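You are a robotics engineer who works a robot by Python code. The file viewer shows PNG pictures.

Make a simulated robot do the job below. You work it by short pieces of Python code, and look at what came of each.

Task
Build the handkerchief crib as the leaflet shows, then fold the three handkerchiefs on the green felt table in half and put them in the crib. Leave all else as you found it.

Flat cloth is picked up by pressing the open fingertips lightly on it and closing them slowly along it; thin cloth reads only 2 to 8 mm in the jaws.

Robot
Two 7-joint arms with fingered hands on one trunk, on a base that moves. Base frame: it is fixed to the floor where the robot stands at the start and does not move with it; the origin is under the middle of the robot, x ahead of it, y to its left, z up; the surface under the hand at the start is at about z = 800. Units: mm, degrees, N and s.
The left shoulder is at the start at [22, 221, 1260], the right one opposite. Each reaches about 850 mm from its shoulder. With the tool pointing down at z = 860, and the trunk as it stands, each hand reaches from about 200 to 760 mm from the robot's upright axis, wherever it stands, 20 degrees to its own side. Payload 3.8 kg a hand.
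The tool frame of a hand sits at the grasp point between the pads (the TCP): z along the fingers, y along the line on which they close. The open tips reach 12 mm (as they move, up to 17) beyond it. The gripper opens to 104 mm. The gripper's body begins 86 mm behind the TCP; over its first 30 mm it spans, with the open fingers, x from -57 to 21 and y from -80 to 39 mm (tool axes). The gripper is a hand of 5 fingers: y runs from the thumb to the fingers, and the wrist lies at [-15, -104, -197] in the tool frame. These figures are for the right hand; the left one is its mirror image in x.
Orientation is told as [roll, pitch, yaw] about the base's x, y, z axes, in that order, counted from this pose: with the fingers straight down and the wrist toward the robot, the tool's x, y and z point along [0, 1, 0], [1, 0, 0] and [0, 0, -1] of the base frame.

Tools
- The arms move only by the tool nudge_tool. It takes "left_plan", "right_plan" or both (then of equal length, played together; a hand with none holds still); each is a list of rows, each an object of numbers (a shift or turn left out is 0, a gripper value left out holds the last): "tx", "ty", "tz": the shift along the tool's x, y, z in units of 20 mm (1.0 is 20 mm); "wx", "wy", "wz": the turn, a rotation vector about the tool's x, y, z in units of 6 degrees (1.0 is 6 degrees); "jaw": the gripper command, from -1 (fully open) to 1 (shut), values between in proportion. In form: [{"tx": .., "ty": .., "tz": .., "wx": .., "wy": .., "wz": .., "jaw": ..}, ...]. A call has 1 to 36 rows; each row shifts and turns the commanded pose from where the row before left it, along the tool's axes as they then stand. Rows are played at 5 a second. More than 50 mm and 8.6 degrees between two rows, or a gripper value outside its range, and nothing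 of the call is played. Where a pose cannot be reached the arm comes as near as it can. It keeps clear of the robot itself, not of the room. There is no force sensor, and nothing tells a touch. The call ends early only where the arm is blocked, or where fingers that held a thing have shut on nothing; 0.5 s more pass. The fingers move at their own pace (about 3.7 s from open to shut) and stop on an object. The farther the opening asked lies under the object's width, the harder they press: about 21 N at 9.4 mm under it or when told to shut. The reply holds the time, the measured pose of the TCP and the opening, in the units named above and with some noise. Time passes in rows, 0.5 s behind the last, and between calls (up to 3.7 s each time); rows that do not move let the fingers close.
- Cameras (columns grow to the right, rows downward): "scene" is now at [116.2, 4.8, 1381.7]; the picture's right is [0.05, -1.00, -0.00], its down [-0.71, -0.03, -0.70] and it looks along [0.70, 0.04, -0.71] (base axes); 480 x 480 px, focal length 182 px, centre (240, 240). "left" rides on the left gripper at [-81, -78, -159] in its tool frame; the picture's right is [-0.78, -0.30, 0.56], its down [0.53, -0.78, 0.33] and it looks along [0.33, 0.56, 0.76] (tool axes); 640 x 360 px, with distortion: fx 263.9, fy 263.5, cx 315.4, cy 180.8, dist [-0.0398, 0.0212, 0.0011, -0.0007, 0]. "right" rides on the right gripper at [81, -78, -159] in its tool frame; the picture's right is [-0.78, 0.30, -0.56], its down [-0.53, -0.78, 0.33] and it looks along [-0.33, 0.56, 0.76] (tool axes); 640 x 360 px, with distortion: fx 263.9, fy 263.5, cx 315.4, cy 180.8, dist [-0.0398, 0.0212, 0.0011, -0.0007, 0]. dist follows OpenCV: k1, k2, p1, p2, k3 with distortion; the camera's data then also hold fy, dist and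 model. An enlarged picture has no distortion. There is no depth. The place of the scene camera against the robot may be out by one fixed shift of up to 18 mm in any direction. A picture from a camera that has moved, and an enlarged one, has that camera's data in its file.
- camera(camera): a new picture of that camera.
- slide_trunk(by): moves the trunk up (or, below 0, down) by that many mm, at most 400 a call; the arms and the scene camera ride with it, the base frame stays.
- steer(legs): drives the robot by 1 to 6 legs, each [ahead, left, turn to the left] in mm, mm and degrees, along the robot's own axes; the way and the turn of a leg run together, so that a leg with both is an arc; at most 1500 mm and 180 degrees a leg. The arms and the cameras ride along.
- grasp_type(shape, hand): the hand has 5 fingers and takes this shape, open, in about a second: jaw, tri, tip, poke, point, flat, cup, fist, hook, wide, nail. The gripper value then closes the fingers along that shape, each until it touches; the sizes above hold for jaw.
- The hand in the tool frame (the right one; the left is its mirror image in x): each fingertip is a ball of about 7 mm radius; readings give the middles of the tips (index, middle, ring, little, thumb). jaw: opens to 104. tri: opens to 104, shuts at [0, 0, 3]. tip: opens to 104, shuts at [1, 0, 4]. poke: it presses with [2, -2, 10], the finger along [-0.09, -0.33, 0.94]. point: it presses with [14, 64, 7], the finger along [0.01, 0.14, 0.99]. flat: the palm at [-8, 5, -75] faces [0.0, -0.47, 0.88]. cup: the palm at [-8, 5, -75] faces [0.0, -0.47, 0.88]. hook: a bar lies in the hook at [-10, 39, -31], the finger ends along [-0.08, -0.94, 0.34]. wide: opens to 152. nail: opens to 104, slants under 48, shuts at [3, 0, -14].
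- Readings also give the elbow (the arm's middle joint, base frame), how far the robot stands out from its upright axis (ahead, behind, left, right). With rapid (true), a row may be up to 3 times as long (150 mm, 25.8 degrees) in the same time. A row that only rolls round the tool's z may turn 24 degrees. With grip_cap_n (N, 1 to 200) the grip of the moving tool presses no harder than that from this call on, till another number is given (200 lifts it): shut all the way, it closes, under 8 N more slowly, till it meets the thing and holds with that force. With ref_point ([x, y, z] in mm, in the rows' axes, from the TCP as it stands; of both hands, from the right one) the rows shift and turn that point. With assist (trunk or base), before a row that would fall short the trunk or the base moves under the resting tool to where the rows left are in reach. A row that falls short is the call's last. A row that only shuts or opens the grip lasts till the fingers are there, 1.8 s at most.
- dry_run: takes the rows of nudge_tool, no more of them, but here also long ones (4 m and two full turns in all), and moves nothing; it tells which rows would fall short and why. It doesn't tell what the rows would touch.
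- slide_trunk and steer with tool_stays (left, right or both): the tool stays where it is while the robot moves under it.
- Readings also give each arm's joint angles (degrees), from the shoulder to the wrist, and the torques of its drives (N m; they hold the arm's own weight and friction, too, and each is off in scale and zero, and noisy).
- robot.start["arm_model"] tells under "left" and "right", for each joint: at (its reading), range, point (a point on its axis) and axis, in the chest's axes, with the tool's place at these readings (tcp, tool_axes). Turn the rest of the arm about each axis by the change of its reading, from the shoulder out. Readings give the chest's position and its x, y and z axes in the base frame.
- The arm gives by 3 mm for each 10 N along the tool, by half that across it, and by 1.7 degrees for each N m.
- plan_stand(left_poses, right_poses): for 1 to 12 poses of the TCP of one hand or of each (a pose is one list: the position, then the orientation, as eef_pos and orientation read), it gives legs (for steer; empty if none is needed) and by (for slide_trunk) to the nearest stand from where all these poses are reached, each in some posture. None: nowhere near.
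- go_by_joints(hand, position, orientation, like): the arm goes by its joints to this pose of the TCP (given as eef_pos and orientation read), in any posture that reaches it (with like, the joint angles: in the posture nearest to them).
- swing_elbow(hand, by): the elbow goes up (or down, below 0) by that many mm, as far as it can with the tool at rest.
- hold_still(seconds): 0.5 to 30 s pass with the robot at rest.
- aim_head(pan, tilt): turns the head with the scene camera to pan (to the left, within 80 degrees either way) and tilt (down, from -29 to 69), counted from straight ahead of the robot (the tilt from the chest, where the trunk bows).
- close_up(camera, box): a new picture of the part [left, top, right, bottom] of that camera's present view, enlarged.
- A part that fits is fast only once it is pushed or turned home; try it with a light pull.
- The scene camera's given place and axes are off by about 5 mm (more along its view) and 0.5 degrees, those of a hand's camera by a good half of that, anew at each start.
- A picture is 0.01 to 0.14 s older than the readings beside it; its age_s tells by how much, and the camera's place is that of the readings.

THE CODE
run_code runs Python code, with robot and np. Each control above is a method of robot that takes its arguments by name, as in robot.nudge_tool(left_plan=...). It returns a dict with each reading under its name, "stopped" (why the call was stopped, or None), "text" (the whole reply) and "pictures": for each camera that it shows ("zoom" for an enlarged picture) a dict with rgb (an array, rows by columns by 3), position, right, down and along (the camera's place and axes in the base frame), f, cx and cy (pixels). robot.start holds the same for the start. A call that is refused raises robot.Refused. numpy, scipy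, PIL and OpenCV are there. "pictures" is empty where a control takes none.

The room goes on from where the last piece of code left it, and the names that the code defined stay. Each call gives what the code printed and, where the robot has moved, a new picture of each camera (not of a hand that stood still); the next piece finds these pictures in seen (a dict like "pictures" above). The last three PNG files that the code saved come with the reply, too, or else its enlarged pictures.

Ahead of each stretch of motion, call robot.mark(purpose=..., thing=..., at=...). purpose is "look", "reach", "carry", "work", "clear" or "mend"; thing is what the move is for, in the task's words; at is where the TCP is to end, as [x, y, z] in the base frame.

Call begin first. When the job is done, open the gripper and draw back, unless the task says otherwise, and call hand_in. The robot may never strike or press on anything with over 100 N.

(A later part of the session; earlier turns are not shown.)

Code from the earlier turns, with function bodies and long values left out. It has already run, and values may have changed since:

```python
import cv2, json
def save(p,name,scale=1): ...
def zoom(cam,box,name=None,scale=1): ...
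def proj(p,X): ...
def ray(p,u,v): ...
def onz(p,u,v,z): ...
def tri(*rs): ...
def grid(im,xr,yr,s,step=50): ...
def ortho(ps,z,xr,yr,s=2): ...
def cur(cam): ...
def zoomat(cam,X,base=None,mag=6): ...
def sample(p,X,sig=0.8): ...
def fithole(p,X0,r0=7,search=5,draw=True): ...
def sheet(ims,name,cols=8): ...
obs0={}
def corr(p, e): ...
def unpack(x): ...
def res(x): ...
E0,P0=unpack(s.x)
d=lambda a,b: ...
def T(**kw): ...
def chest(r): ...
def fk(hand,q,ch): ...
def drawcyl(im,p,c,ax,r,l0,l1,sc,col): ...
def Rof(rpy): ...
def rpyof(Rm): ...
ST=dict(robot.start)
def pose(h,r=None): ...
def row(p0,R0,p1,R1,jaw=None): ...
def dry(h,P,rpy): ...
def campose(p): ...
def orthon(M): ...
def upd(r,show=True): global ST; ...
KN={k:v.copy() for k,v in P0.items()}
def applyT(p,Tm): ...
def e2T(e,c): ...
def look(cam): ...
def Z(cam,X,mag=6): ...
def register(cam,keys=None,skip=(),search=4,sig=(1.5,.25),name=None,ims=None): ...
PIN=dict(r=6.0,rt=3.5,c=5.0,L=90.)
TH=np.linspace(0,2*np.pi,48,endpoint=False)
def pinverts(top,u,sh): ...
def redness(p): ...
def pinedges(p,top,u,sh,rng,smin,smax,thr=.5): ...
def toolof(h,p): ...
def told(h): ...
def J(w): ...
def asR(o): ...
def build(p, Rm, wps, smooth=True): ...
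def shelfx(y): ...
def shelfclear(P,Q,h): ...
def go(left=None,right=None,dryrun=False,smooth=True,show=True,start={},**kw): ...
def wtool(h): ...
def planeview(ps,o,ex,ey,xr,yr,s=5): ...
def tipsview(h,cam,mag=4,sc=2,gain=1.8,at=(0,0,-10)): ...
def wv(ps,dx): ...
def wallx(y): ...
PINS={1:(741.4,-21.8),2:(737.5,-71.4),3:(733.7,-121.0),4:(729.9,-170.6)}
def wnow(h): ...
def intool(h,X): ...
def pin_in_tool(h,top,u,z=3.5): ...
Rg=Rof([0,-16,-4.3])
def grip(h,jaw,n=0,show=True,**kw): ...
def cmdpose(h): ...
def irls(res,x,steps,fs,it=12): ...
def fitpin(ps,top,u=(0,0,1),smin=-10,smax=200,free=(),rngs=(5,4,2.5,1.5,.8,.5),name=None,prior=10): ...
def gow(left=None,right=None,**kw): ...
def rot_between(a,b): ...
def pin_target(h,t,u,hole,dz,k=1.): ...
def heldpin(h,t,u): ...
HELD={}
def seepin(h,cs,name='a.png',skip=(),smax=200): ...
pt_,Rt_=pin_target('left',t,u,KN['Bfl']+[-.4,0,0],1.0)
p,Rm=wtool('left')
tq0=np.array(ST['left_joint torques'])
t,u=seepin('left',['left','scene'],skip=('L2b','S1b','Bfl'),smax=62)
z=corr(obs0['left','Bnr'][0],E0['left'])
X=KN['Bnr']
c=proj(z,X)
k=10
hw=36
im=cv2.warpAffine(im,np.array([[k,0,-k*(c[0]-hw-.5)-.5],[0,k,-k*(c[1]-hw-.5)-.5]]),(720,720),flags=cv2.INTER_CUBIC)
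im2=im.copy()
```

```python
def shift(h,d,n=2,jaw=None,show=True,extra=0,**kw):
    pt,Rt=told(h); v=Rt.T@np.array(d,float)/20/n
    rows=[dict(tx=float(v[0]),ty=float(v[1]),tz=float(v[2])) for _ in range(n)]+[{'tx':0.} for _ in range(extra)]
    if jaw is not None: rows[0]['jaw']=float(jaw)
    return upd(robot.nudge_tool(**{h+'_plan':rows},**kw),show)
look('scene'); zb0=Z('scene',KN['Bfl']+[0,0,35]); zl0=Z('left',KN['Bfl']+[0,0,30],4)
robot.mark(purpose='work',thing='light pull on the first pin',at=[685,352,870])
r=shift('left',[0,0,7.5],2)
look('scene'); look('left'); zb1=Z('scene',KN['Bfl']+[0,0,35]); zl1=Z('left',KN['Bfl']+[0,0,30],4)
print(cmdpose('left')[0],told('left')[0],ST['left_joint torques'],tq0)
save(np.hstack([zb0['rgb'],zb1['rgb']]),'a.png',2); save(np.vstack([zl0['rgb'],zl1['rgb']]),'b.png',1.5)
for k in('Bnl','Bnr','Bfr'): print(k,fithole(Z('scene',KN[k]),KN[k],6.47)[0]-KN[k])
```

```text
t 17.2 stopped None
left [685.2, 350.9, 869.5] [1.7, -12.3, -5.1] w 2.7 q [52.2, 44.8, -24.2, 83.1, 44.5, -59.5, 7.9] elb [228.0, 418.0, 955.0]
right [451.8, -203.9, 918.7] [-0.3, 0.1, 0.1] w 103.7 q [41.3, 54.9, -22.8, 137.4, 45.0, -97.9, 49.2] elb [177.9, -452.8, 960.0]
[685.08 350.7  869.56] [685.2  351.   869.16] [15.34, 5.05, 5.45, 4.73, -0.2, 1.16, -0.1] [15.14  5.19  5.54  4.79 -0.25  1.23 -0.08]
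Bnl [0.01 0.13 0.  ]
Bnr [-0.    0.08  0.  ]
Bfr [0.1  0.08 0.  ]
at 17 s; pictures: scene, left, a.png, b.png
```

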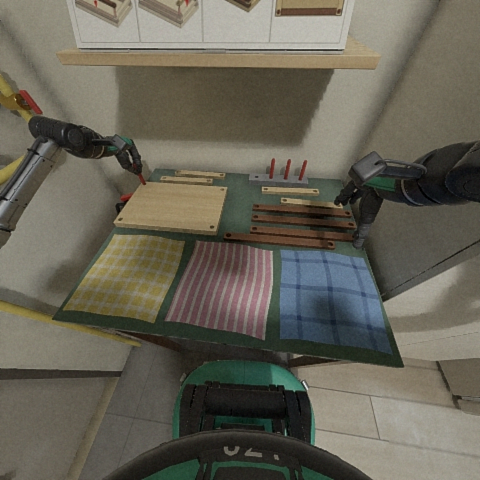

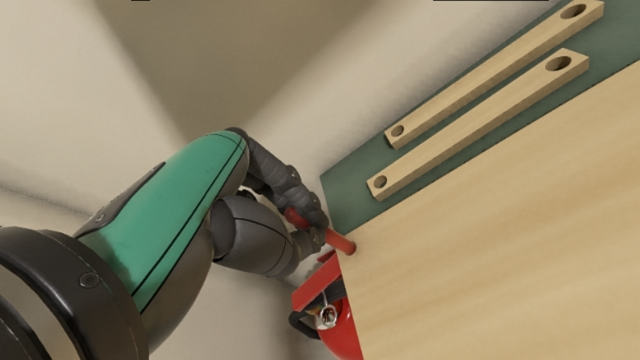

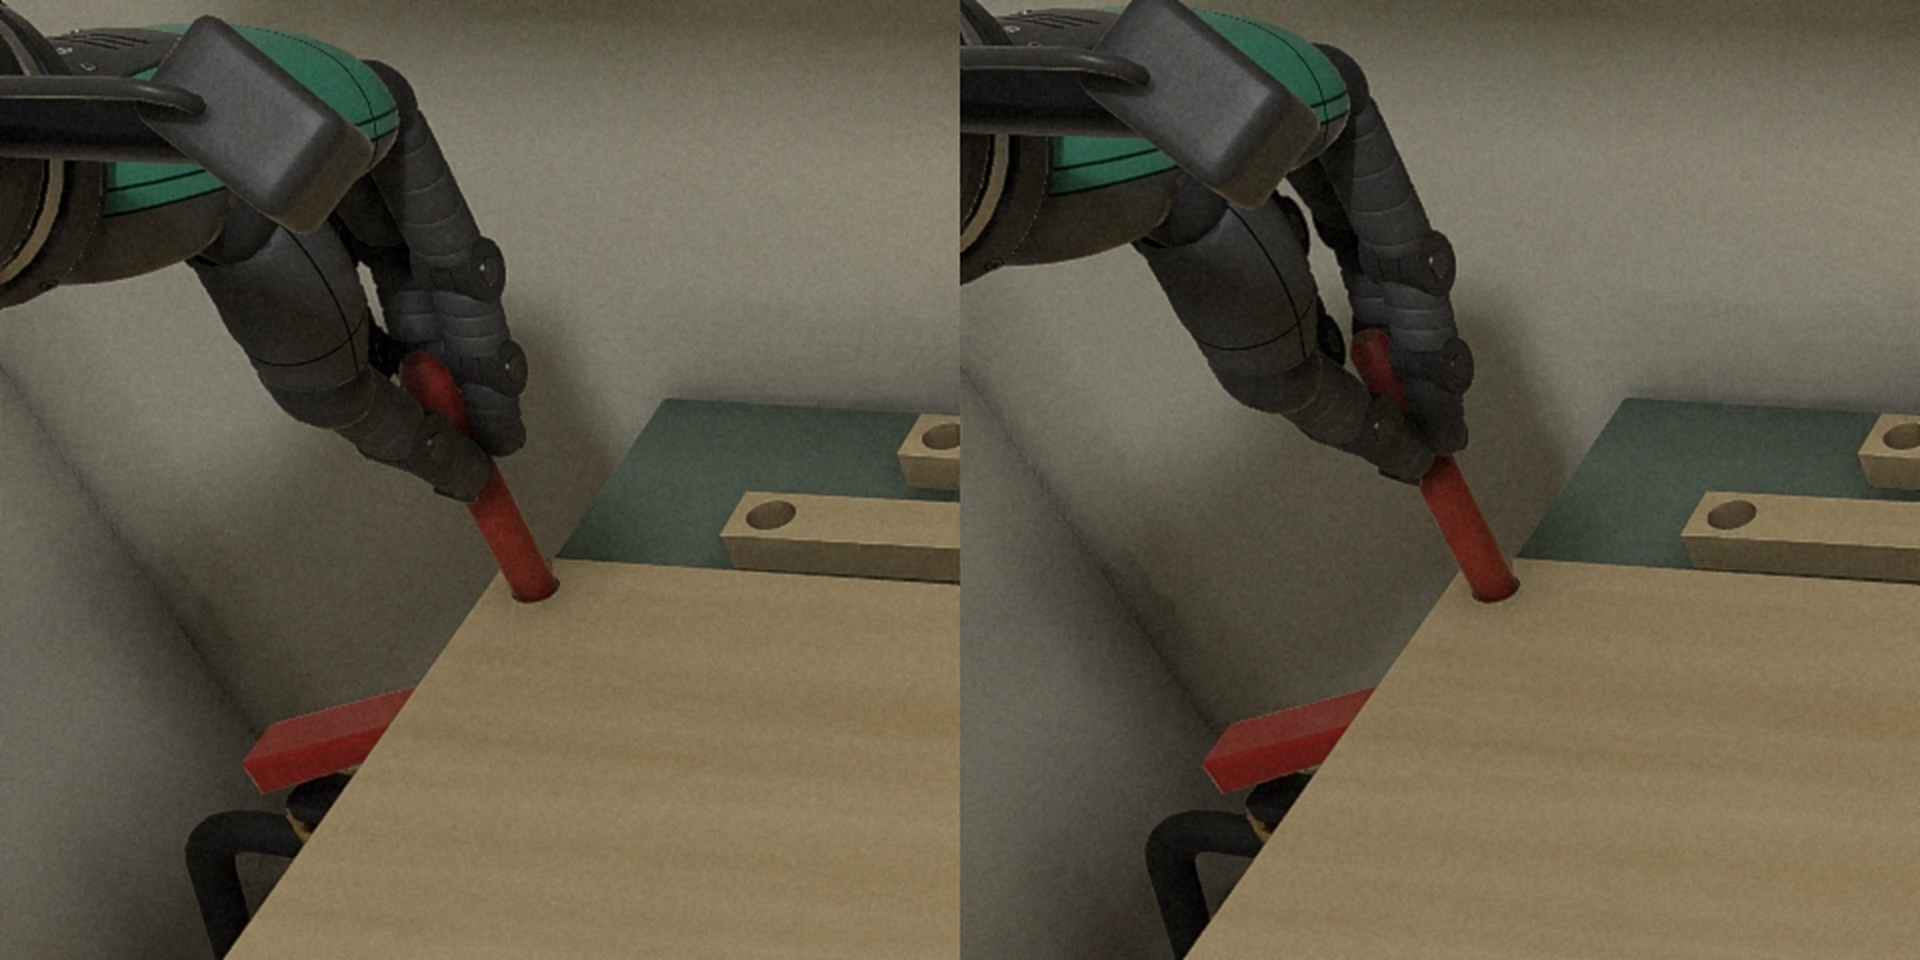

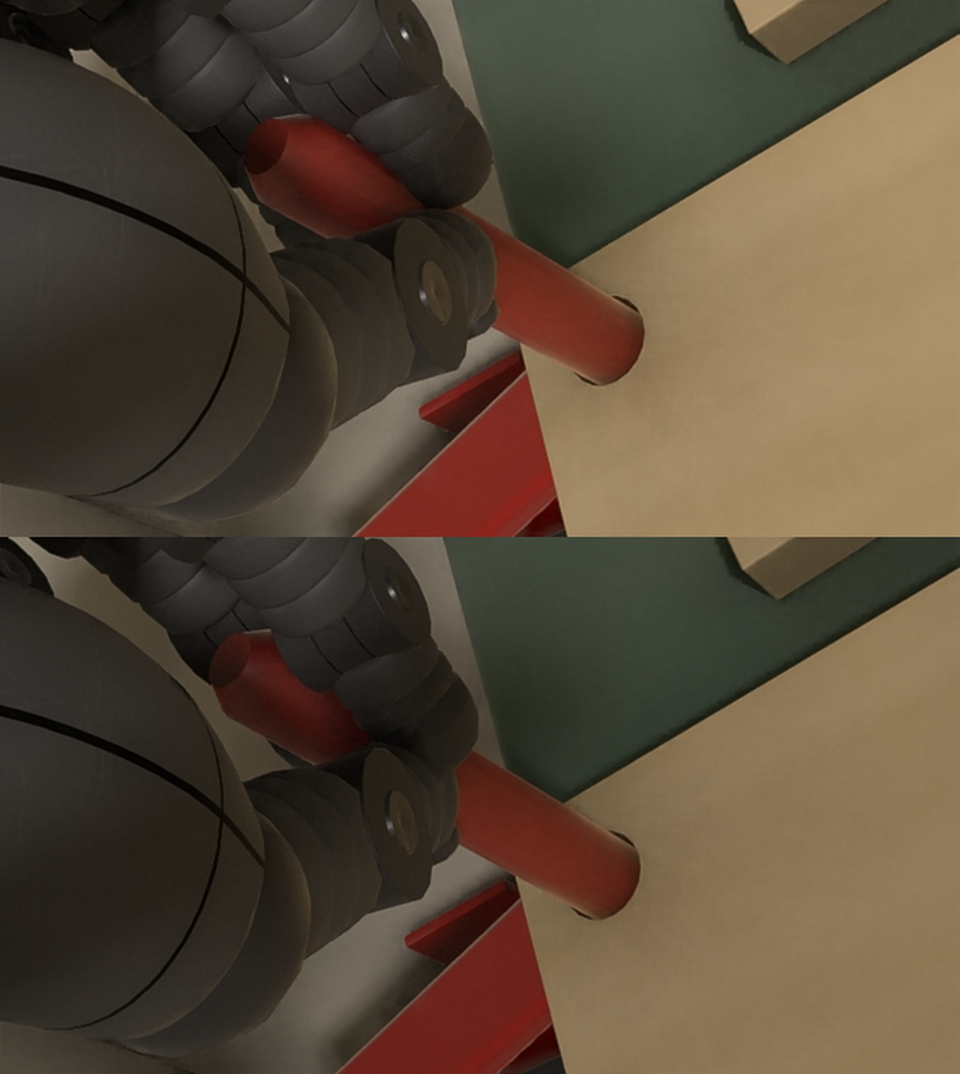

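```python
print(ST['left_fingertips'])
robot.mark(purpose='work',thing='press the first pin home',at=[685,352,864])
r=shift('left',[0,0,-13],3,extra=1)
look('scene'); look('left'); zb2=Z('scene',KN['Bfl']+[0,0,35]); zl2=Z('left',KN['Bfl']+[0,0,30],4)
print(cmdpose('left')[0],told('left')[0],np.array(ST['left_joint torques'])-tq0,ST['left_fingertips'])
save(np.hstack([zb0['rgb'],zb2['rgb']]),'a.png',2); save(np.vstack([zl0['rgb'],zl2['rgb']]),'b.png',1.5)
for k in('Bnl','Bnr','Bfr'): print(k,fithole(Z('scene',KN[k]),KN[k],6.47)[0]-KN[k])
```

```text
[[-5.2, 0.5, 1.3], [12.1, 11.4, 5.9], [26.7, 0.4, -0.1], [42.3, 4.7, -11.4], [1.8, -6.5, 0.5]]
t 18.5 stopped None
left [684.3, 351.3, 861.4] [1.8, -12.7, -5.1] w 0.0 q [51.1, 44.7, -24.2, 83.0, 44.1, -58.0, 7.9] elb [225.1, 418.0, 951.9]
right [450.8, -204.0, 918.6] [-0.3, 0.1, 0.1] w 103.7 q [41.3, 54.9, -22.8, 137.4, 45.0, -97.8, 49.2] elb [177.9, -452.8, 960.0]
[684.85 350.96 856.29] [684.16 351.43 861.32] [-3.8  -1.32 -2.55 -1.34  0.27 -0.74 -0.07] [[-8.6, 1.9, 1.8], [12.3, 9.4, 6.1], [26.9, -0.1, -0.6], [43.2, 3.7, -11.9], [0.8, -1.7, -0.1]]
Bnl [-0.04 -0.05  0.  ]
Bnr [-0.1   0.05  0.  ]
Bfr [-0.21 -0.01  0.  ]
at 19 s; pictures: scene, left, a.png, b.png
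```

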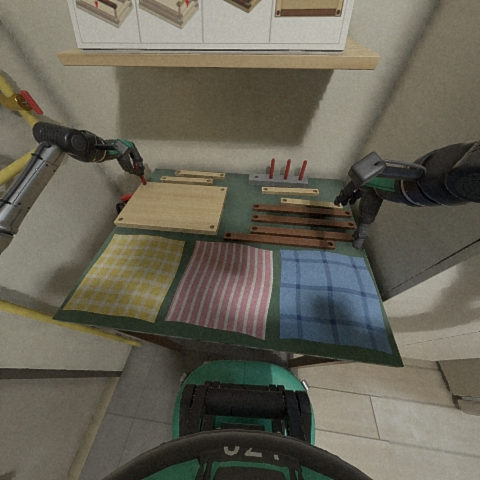

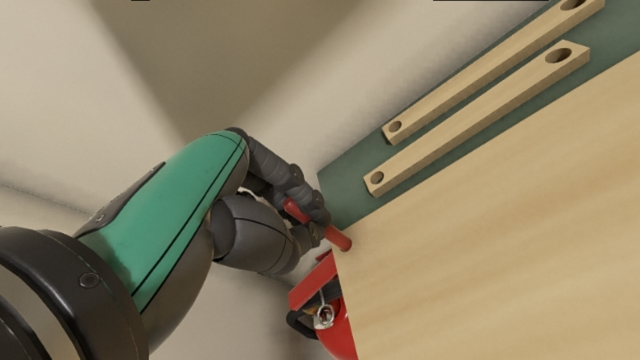

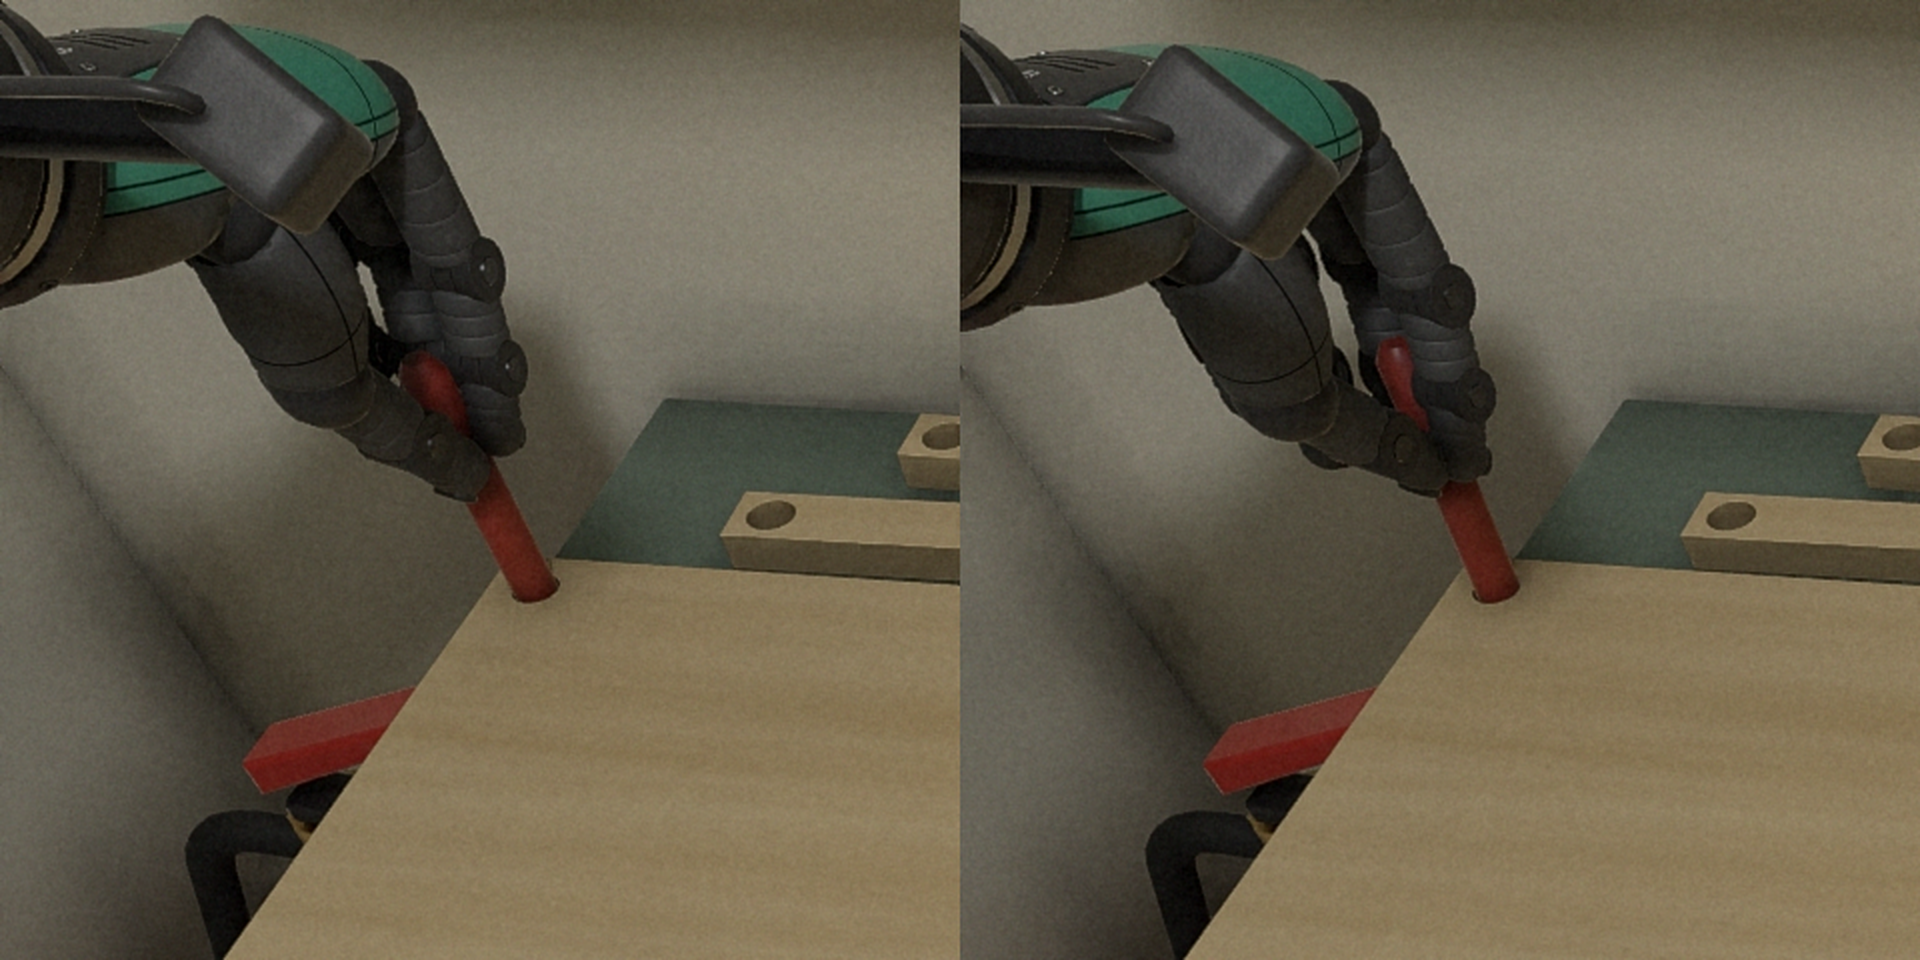

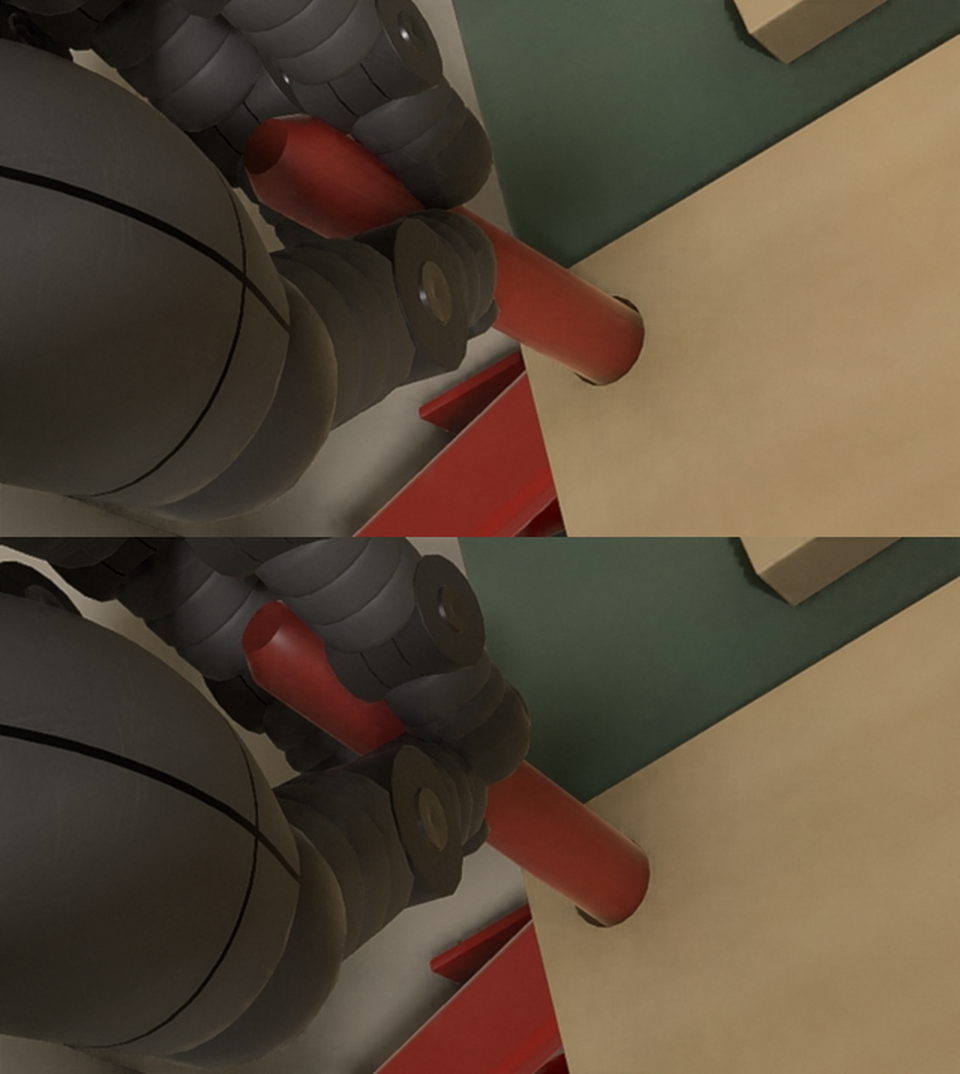

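```python
robot.mark(purpose='clear',thing='first pin',at=[685,300,875])
r=shift('left',[0,0,4],1,jaw=J(32),extra=4)
print(ST['left_fingertips'])
look('scene'); look('left'); zb2=Z('scene',KN['Bfl']+[0,0,35]); zl2=Z('left',KN['Bfl']+[0,0,30],4)
register('left',skip=('Bfl',)); register('scene',skip=('Bfl','L2b','S1b'))
X=KN['Bfl']+[0,0,70]
t,u,sh,ims=fitpin([Z('left',X-[0,0,40],3),Z('scene',X-[0,0,45])],X,smax=62,name='a.png')
print(pin_in_tool('left',t,u))
tg=np.r_[PINS[2],865]-Rg@[3.3,2.2,3.5]
gow(left=[([690,280,875],Rg),([706,40,880],Rg),(tg,Rg),(tg+[0,0,30],Rg)],dryrun=True)
```

```text
t 20.1 stopped None
left [684.9, 348.7, 860.1] [1.4, -12.1, -5.2] w 35.1 q [51.4, 44.5, -24.3, 82.8, 44.5, -58.6, 7.8] elb [225.9, 417.1, 952.1]
right [451.6, -204.4, 918.6] [-0.3, 0.1, 0.1] w 103.7 q [41.3, 54.8, -22.8, 137.4, 45.0, -97.9, 49.2] elb [177.9, -452.8, 960.0]
[[-6.6, 24.6, 4.6], [12.3, 26.5, 4.1], [28.6, 22.9, 1.4], [42.2, 25.3, -13.2], [-0.1, -23.6, 3.3]]
left E [ 0.01  0.79  1.13 -0.05 -0.06  0.31] ['S3b', 'S4a', 'S4b'] [0.01 0.   0.  ]
drop Bfr 1.15
scene E [10.85  3.01 -3.85  0.08 -0.42 -0.32] ['L1a', 'L1b', 'L2a', 'L3a', 'L3b', 'L4a', 'L4b', 'S1a', 'S2a', 'S2b', 'S3b', 'S4a', 'S4b'] [0.03 0.05 0.02 0.01 0.04 0.   0.07 0.03 0.   0.04 0.01 0.04 0.03]
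pin top [689.17 355.51 892.2 ] bot [689.17 355.51 807.4 ] lean [0. 0.] {} n [0, 0] med 0.0
(array([5.68, 3.55, 3.5 ]), np.float64(33.22626066406761))
left rows 20 shelf clearance 28.5
every row is in reach
left fingertips at the last pose, as now bent (base frame): [[761.0, -83.0, 898.0], [765.0, -64.0, 899.0], [761.0, -47.0, 901.0], [761.0, -34.0, 915.0], [715.0, -72.0, 886.0]]
at 20 s; pictures: scene, left, a.png
```

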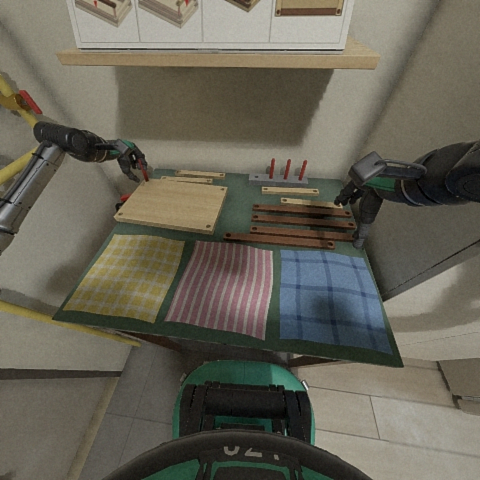

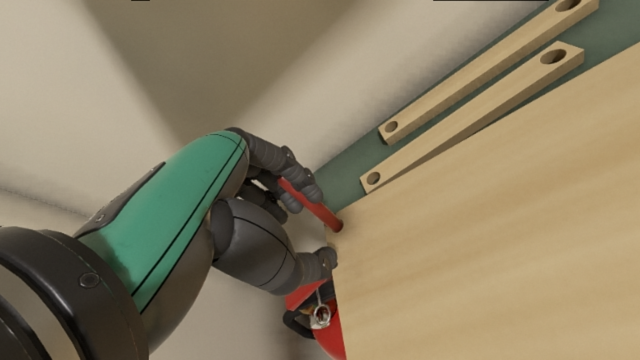

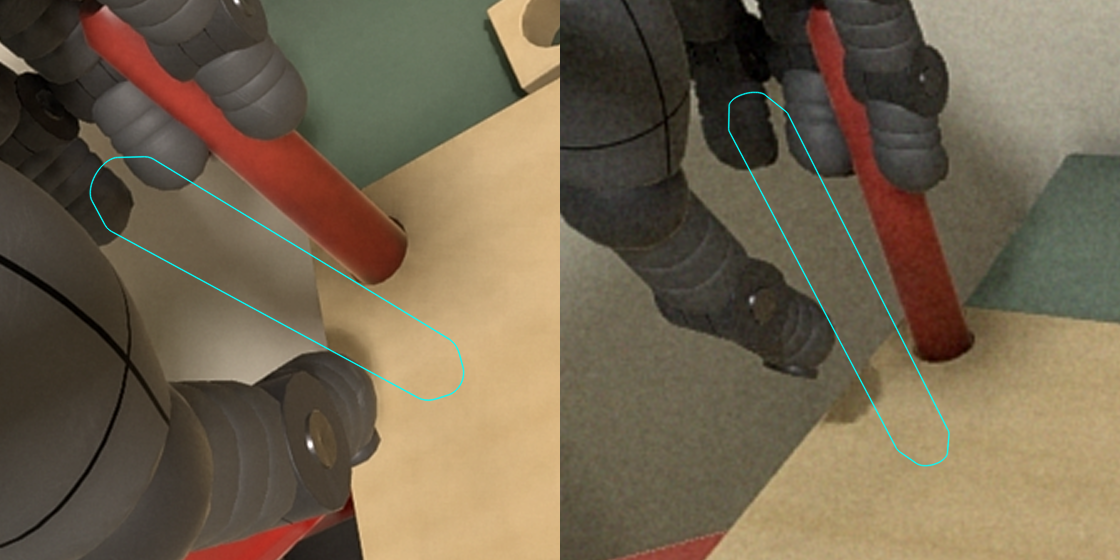

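```python
zs=Z('scene',[690,340,850],6); save(np.clip(zs['rgb']*1.5,0,255).astype(np.uint8),'a.png',2)
zl=Z('left',[700,352,860],3); save(np.clip(zl['rgb']*1.4,0,255).astype(np.uint8),'b.png',2)
zz=Z('scene',[600,230,820],3); save(np.clip(zz['rgb']*1.3,0,255).astype(np.uint8),'c.png',2.5)
for k in('Bnl','Bnr','Bfr'):
    X,rr,im=fithole(Z('scene',KN[k]),KN[k],6.47,search=20); print(k,X,X-KN[k],rr)
print(np.array(ST['left_joint torques'])-tq0,cmdpose('left')[0],told('left')[0])
X=np.array([712,354,893.])
t,u,sh,ims=fitpin([zl,zs],X,(0.08,0,1),smax=62)
```

```text
Bnl [549.26 376.06 822.2 ] [20.63  8.2   0.  ] 6.448709409716646
Bnr [511.   112.54 822.2 ] [ 2.59 10.32  0.  ] 6.47142293479079
Bfr [670.4   89.37 822.2 ] [ 1.42 -0.6   0.  ] 6.472933338423664
[ 0.77  1.55  0.93 -0.57 -0.66  0.28 -0.16] [685.24 350.44 860.98] [684.78 348.8  860.33]
pin top [723.26 357.53 890.71] bot [721.12 357.72 805.94] lean [ 1.45 -0.12] {} n [49, 61] med 0.327
at 20 s; pictures: scene, a.png, b.png, c.png
```

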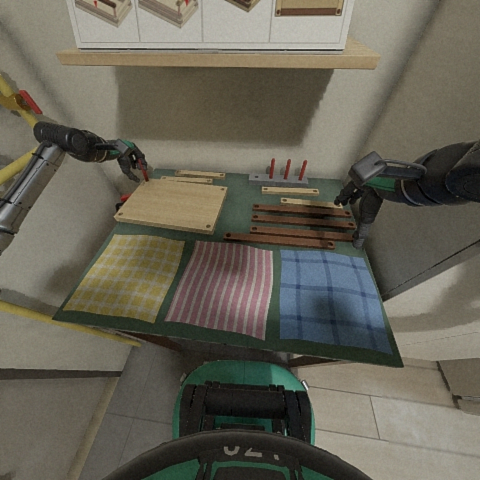

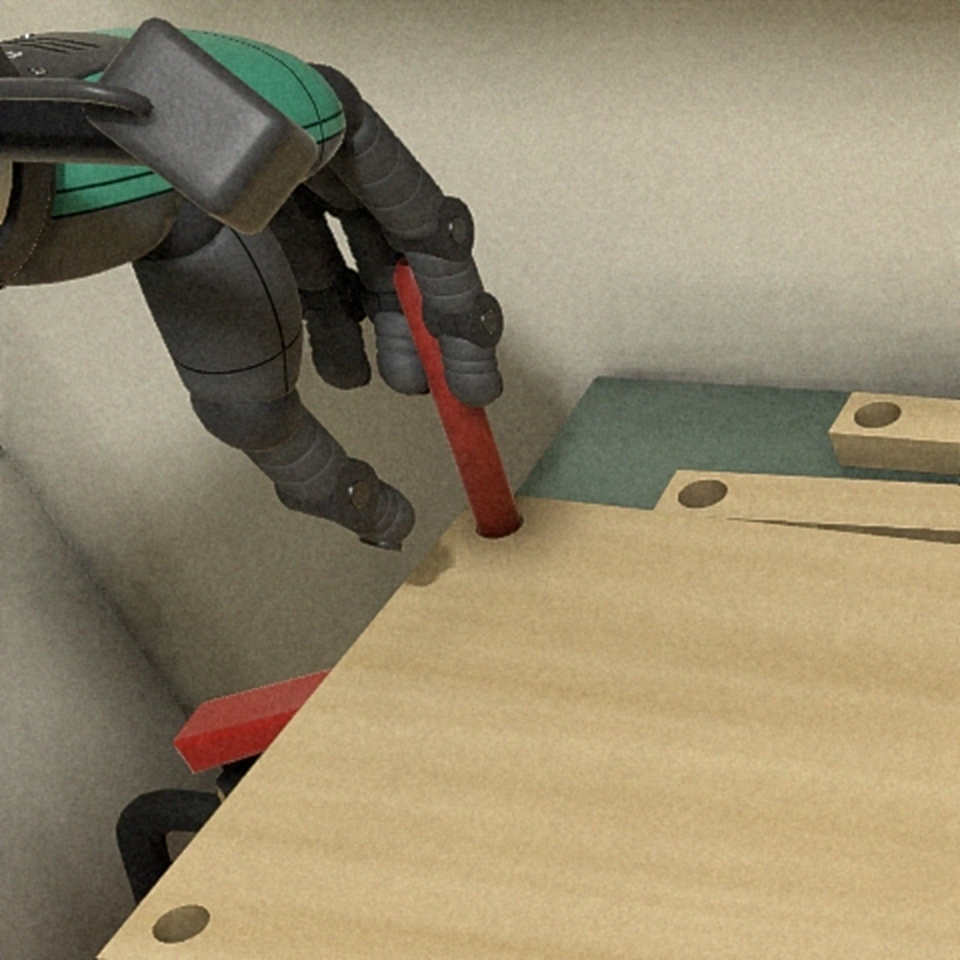

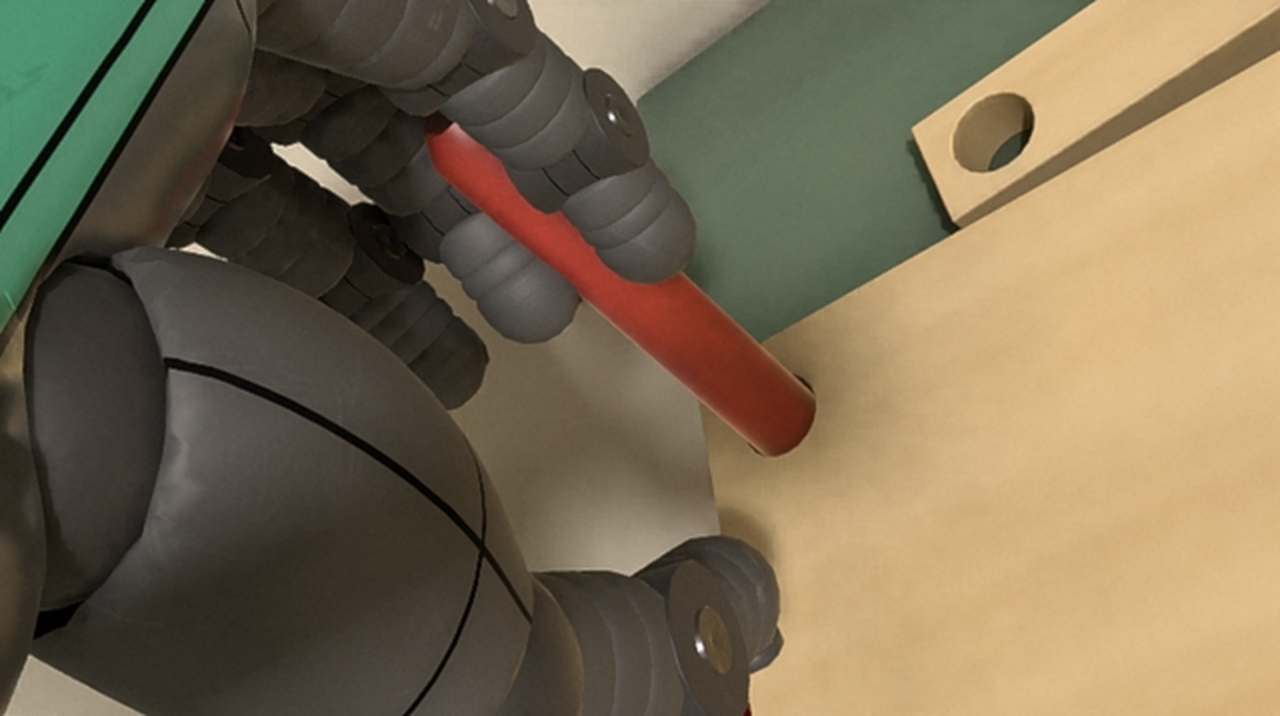

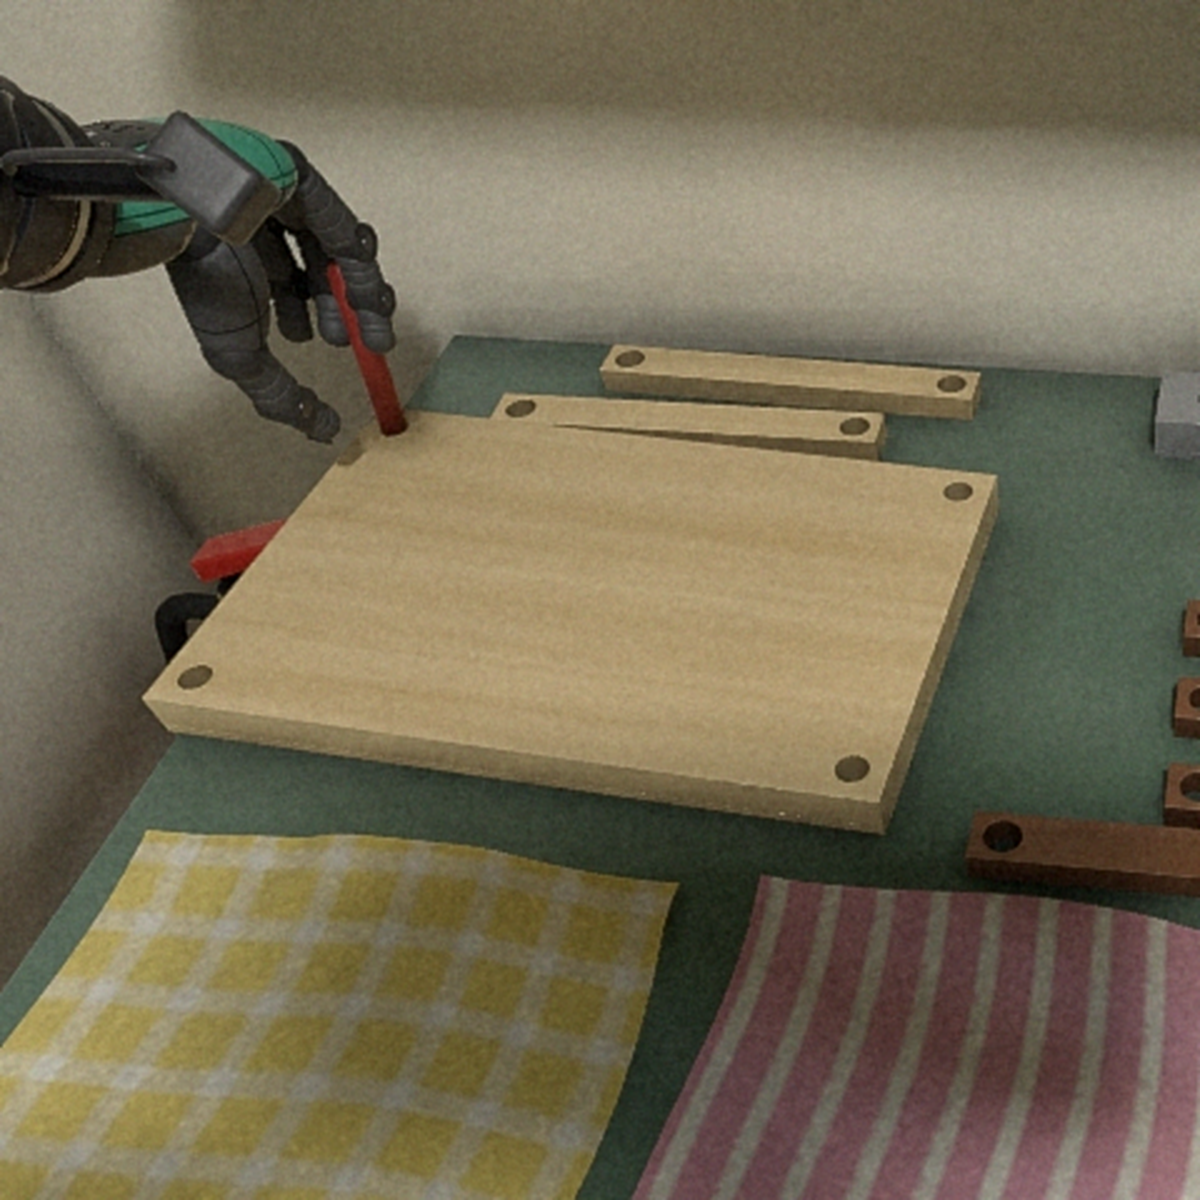

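```python
def basefit(keys,cam='scene',search=20):
    # rigid 2D fit of the base from the free holes
    M={k:P0[k] for k in('Bfl','Bfr','Bnl','Bnr')}; A=[];B=[];ims=[]
    for k in keys:
        X,rr,im=fithole(Z(cam,KN[k]),KN[k],6.47,search=search); ims.append(im); print(k,X,round(rr,2))
        if abs(rr-6.47)<.15: A.append(M[k][:2]);B.append(X[:2])
    A=np.array(A);B=np.array(B); a=A-A.mean(0); b=B-B.mean(0); th=np.arctan2((a[:,0]*b[:,1]-a[:,1]*b[:,0]).sum(),(a*b).sum())
    R2=np.array([[np.cos(th),-np.sin(th)],[np.sin(th),np.cos(th)]])
    for k in M: KN[k]=np.r_[R2@(M[k][:2]-A.mean(0))+B.mean(0),822.2]
    global BYAW
    BYAW=np.degrees(th)-4.35
    print('base yaw',round(BYAW,2),'resid',np.abs(a@R2.T-b).max().round(2),{k:KN[k][:2] for k in M}); return ims
basefit(['Bnl','Bnr','Bfr'])
robot.mark(purpose='mend',thing='base of the crib, drawn back into place',at=[650,352,860])
r=shift('left',[-36,3.5,-1],7)
look('scene');look('left')
KN['Bnl']=np.array([520,364,822.2]);KN['Bnr']=np.array([508,98,822.2])
sheet(basefit(['Bnl','Bnr','Bfr']),'c.png')
p,Rm=wtool('left'); print(p,ST['left_fingertips'],np.array(ST['left_joint torques'])-tq0,cmdpose('left')[0],told('left')[0])
zs=Z('scene',p-[0,0,10],6); save(np.clip(zs['rgb']*1.5,0,255).astype(np.uint8),'a.png',2)
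zl=Z('left',p+[15,0,0],3); save(np.clip(zl['rgb']*1.4,0,255).astype(np.uint8),'b.png',2)
```

```text
Bnl [549.26 376.07 822.2 ] 6.45
Bnr [511.01 112.55 822.2 ] 6.47
Bfr [670.41  89.35 822.2 ] 6.47
base yaw -8.25 resid 0.07 {'Bfl': array([708.59, 352.89]), 'Bfr': array([670.39,  89.34]), 'Bnl': array([549.26, 376.14]), 'Bnr': array([511.02, 112.49])}
t 22.0 stopped None
left [650.7, 355.2, 860.0] [1.9, -12.7, -5.0] w 33.5 q [43.4, 50.3, -20.7, 92.5, 45.2, -58.4, 11.9] elb [193.0, 438.8, 950.0]
right [452.1, -204.0, 918.3] [-0.3, 0.2, 0.1] w 103.7 q [41.3, 54.9, -22.8, 137.4, 45.0, -97.9, 49.2] elb [177.9, -452.8, 960.0]
Bnl [533.54 373.4  822.2 ] 6.47
Bnr [510.24 108.18 822.2 ] 6.48
Bfr [670.66  94.04 822.2 ] 6.45
base yaw -5.01 resid 0.11 {'Bfl': array([693.92, 359.3 ]), 'Bfr': array([670.67,  94.  ]), 'Bnl': array([533.52, 373.51]), 'Bnr': array([510.25, 108.12])}
[650.38 356.82 861.16] [[-6.6, 24.6, 4.6], [12.7, 24.0, 3.9], [28.6, 22.9, 1.4], [42.2, 25.3, -13.2], [-0.1, -23.6, 3.3]] [-3.61  1.32 -0.89 -0.33  0.55 -1.16 -0.02] [649.13 353.72 859.44] [650.65 355.49 859.97]
at 22 s; pictures: scene, left, c.png, a.png, b.png
```

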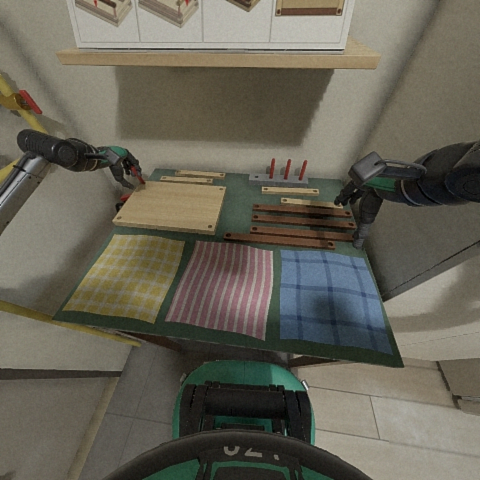

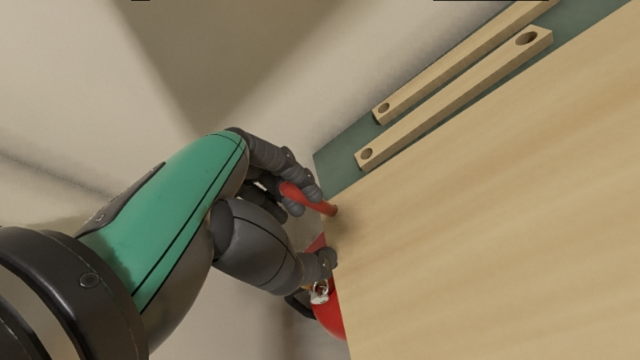

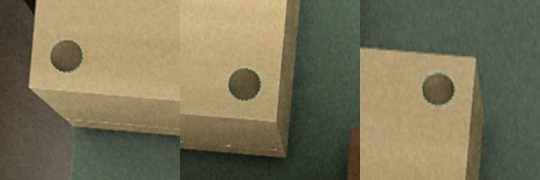

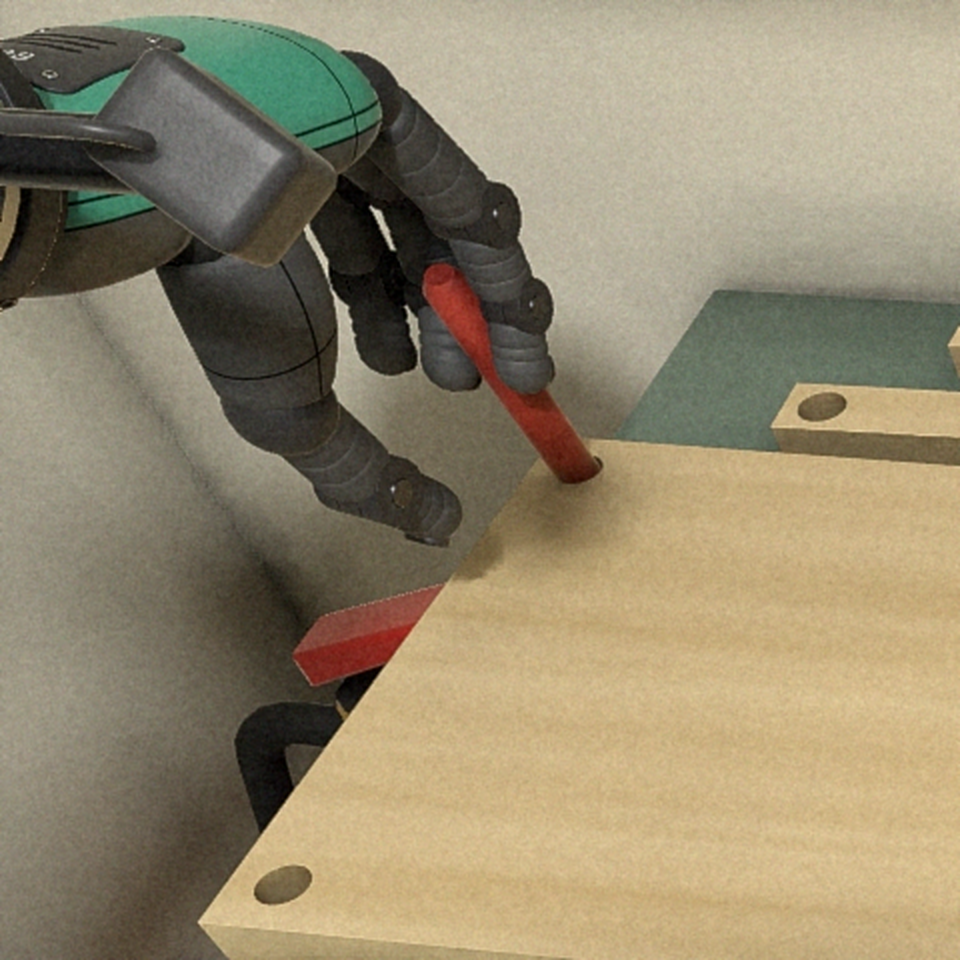

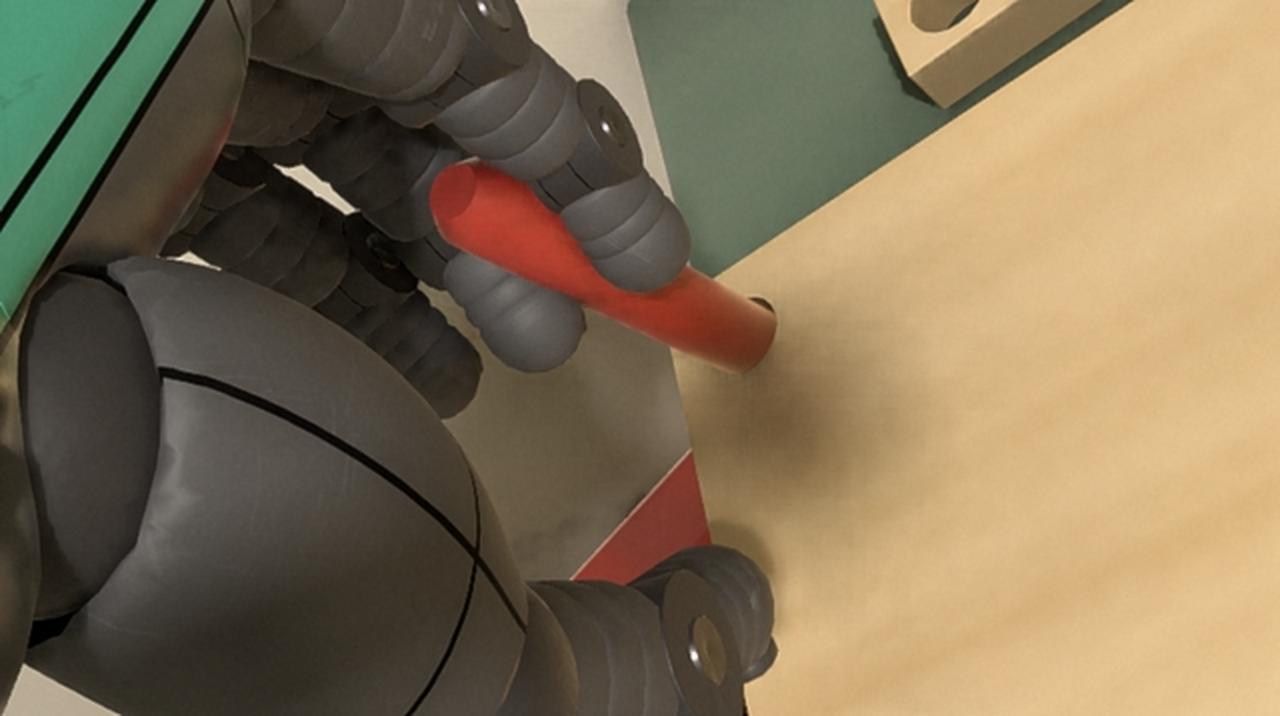

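```python
register('left',skip=('Bfl',)); register('scene',skip=('Bfl','L2b','S1b'))
zs=Z('scene',[680,358,855],6); zl=Z('left',[680,358,860],3)
save(zs,'b.png',2); save(zl,'c.png',2)
```

```text
left E [ 0.33  0.51  1.22 -0.05 -0.11  0.27] ['S3b', 'S4a'] [0. 0.]
scene E [10.73  2.89 -3.8   0.09 -0.43 -0.31] ['Bfr', 'Bnl', 'Bnr', 'L1a', 'L1b', 'L2a', 'L3a', 'L3b', 'L4a', 'L4b', 'S1a', 'S2a', 'S2b', 'S3b', 'S4a', 'S4b'] [0.05 0.11 0.05 0.06 0.09 0.01 0.02 0.07 0.03 0.05 0.03 0.02 0.07 0.06 0.06 0.04]
at 22 s; pictures: b.png, c.png
```

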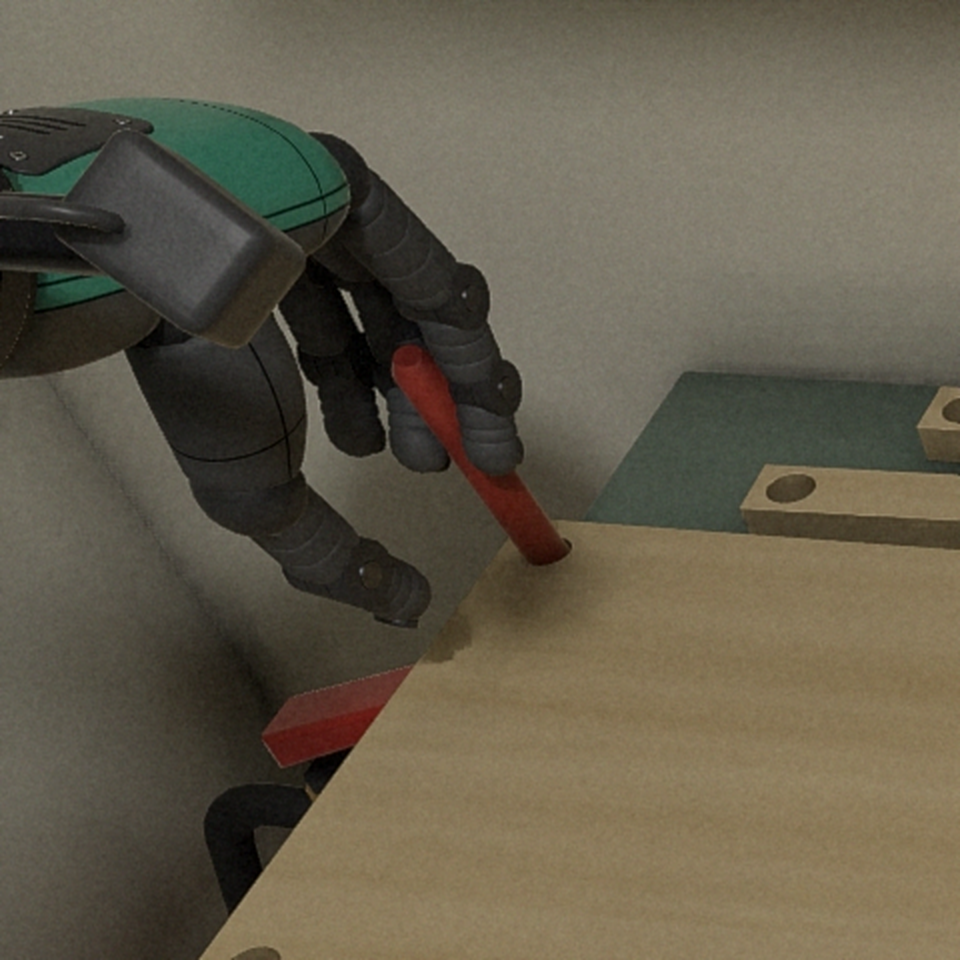

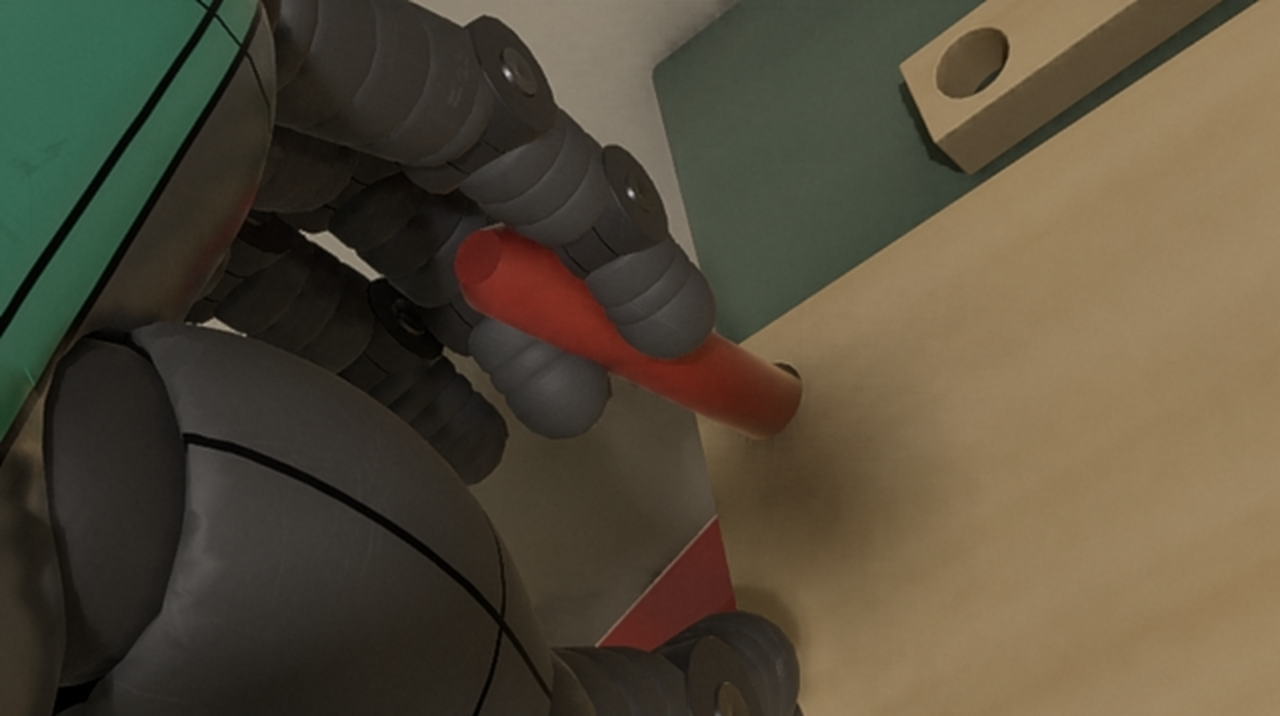

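```python
X,e=tri(ray(zs,407/2,356/2),ray(zl,480/2,260/2)); print(X,e)
t,u,sh,ims=fitpin([zl,zs],X,X-KN['Bfl'],smax=64,name='a.png',rngs=(2.5,1.5,.8,.5),prior=3)
print(pin_in_tool('left',t,u),intool('left',t),KN['Bfl'],t+u*(822.2-t[2])/u[2])
```

```text
[673.05 355.16 895.29] [0.19 0.19]
pin top [673.97 356.11 894.96] bot [690.44 354.98 811.78] lean [-11.13   0.76] {} n [113, 131] med 0.208
(array([ 1.55, 29.06,  3.5 ]), np.float64(31.127425205570926)) [  2.46  29.92 -27.6 ] [693.92 359.3  822.2 ] [688.38 355.12 822.2 ]
at 22 s; pictures: a.png
```

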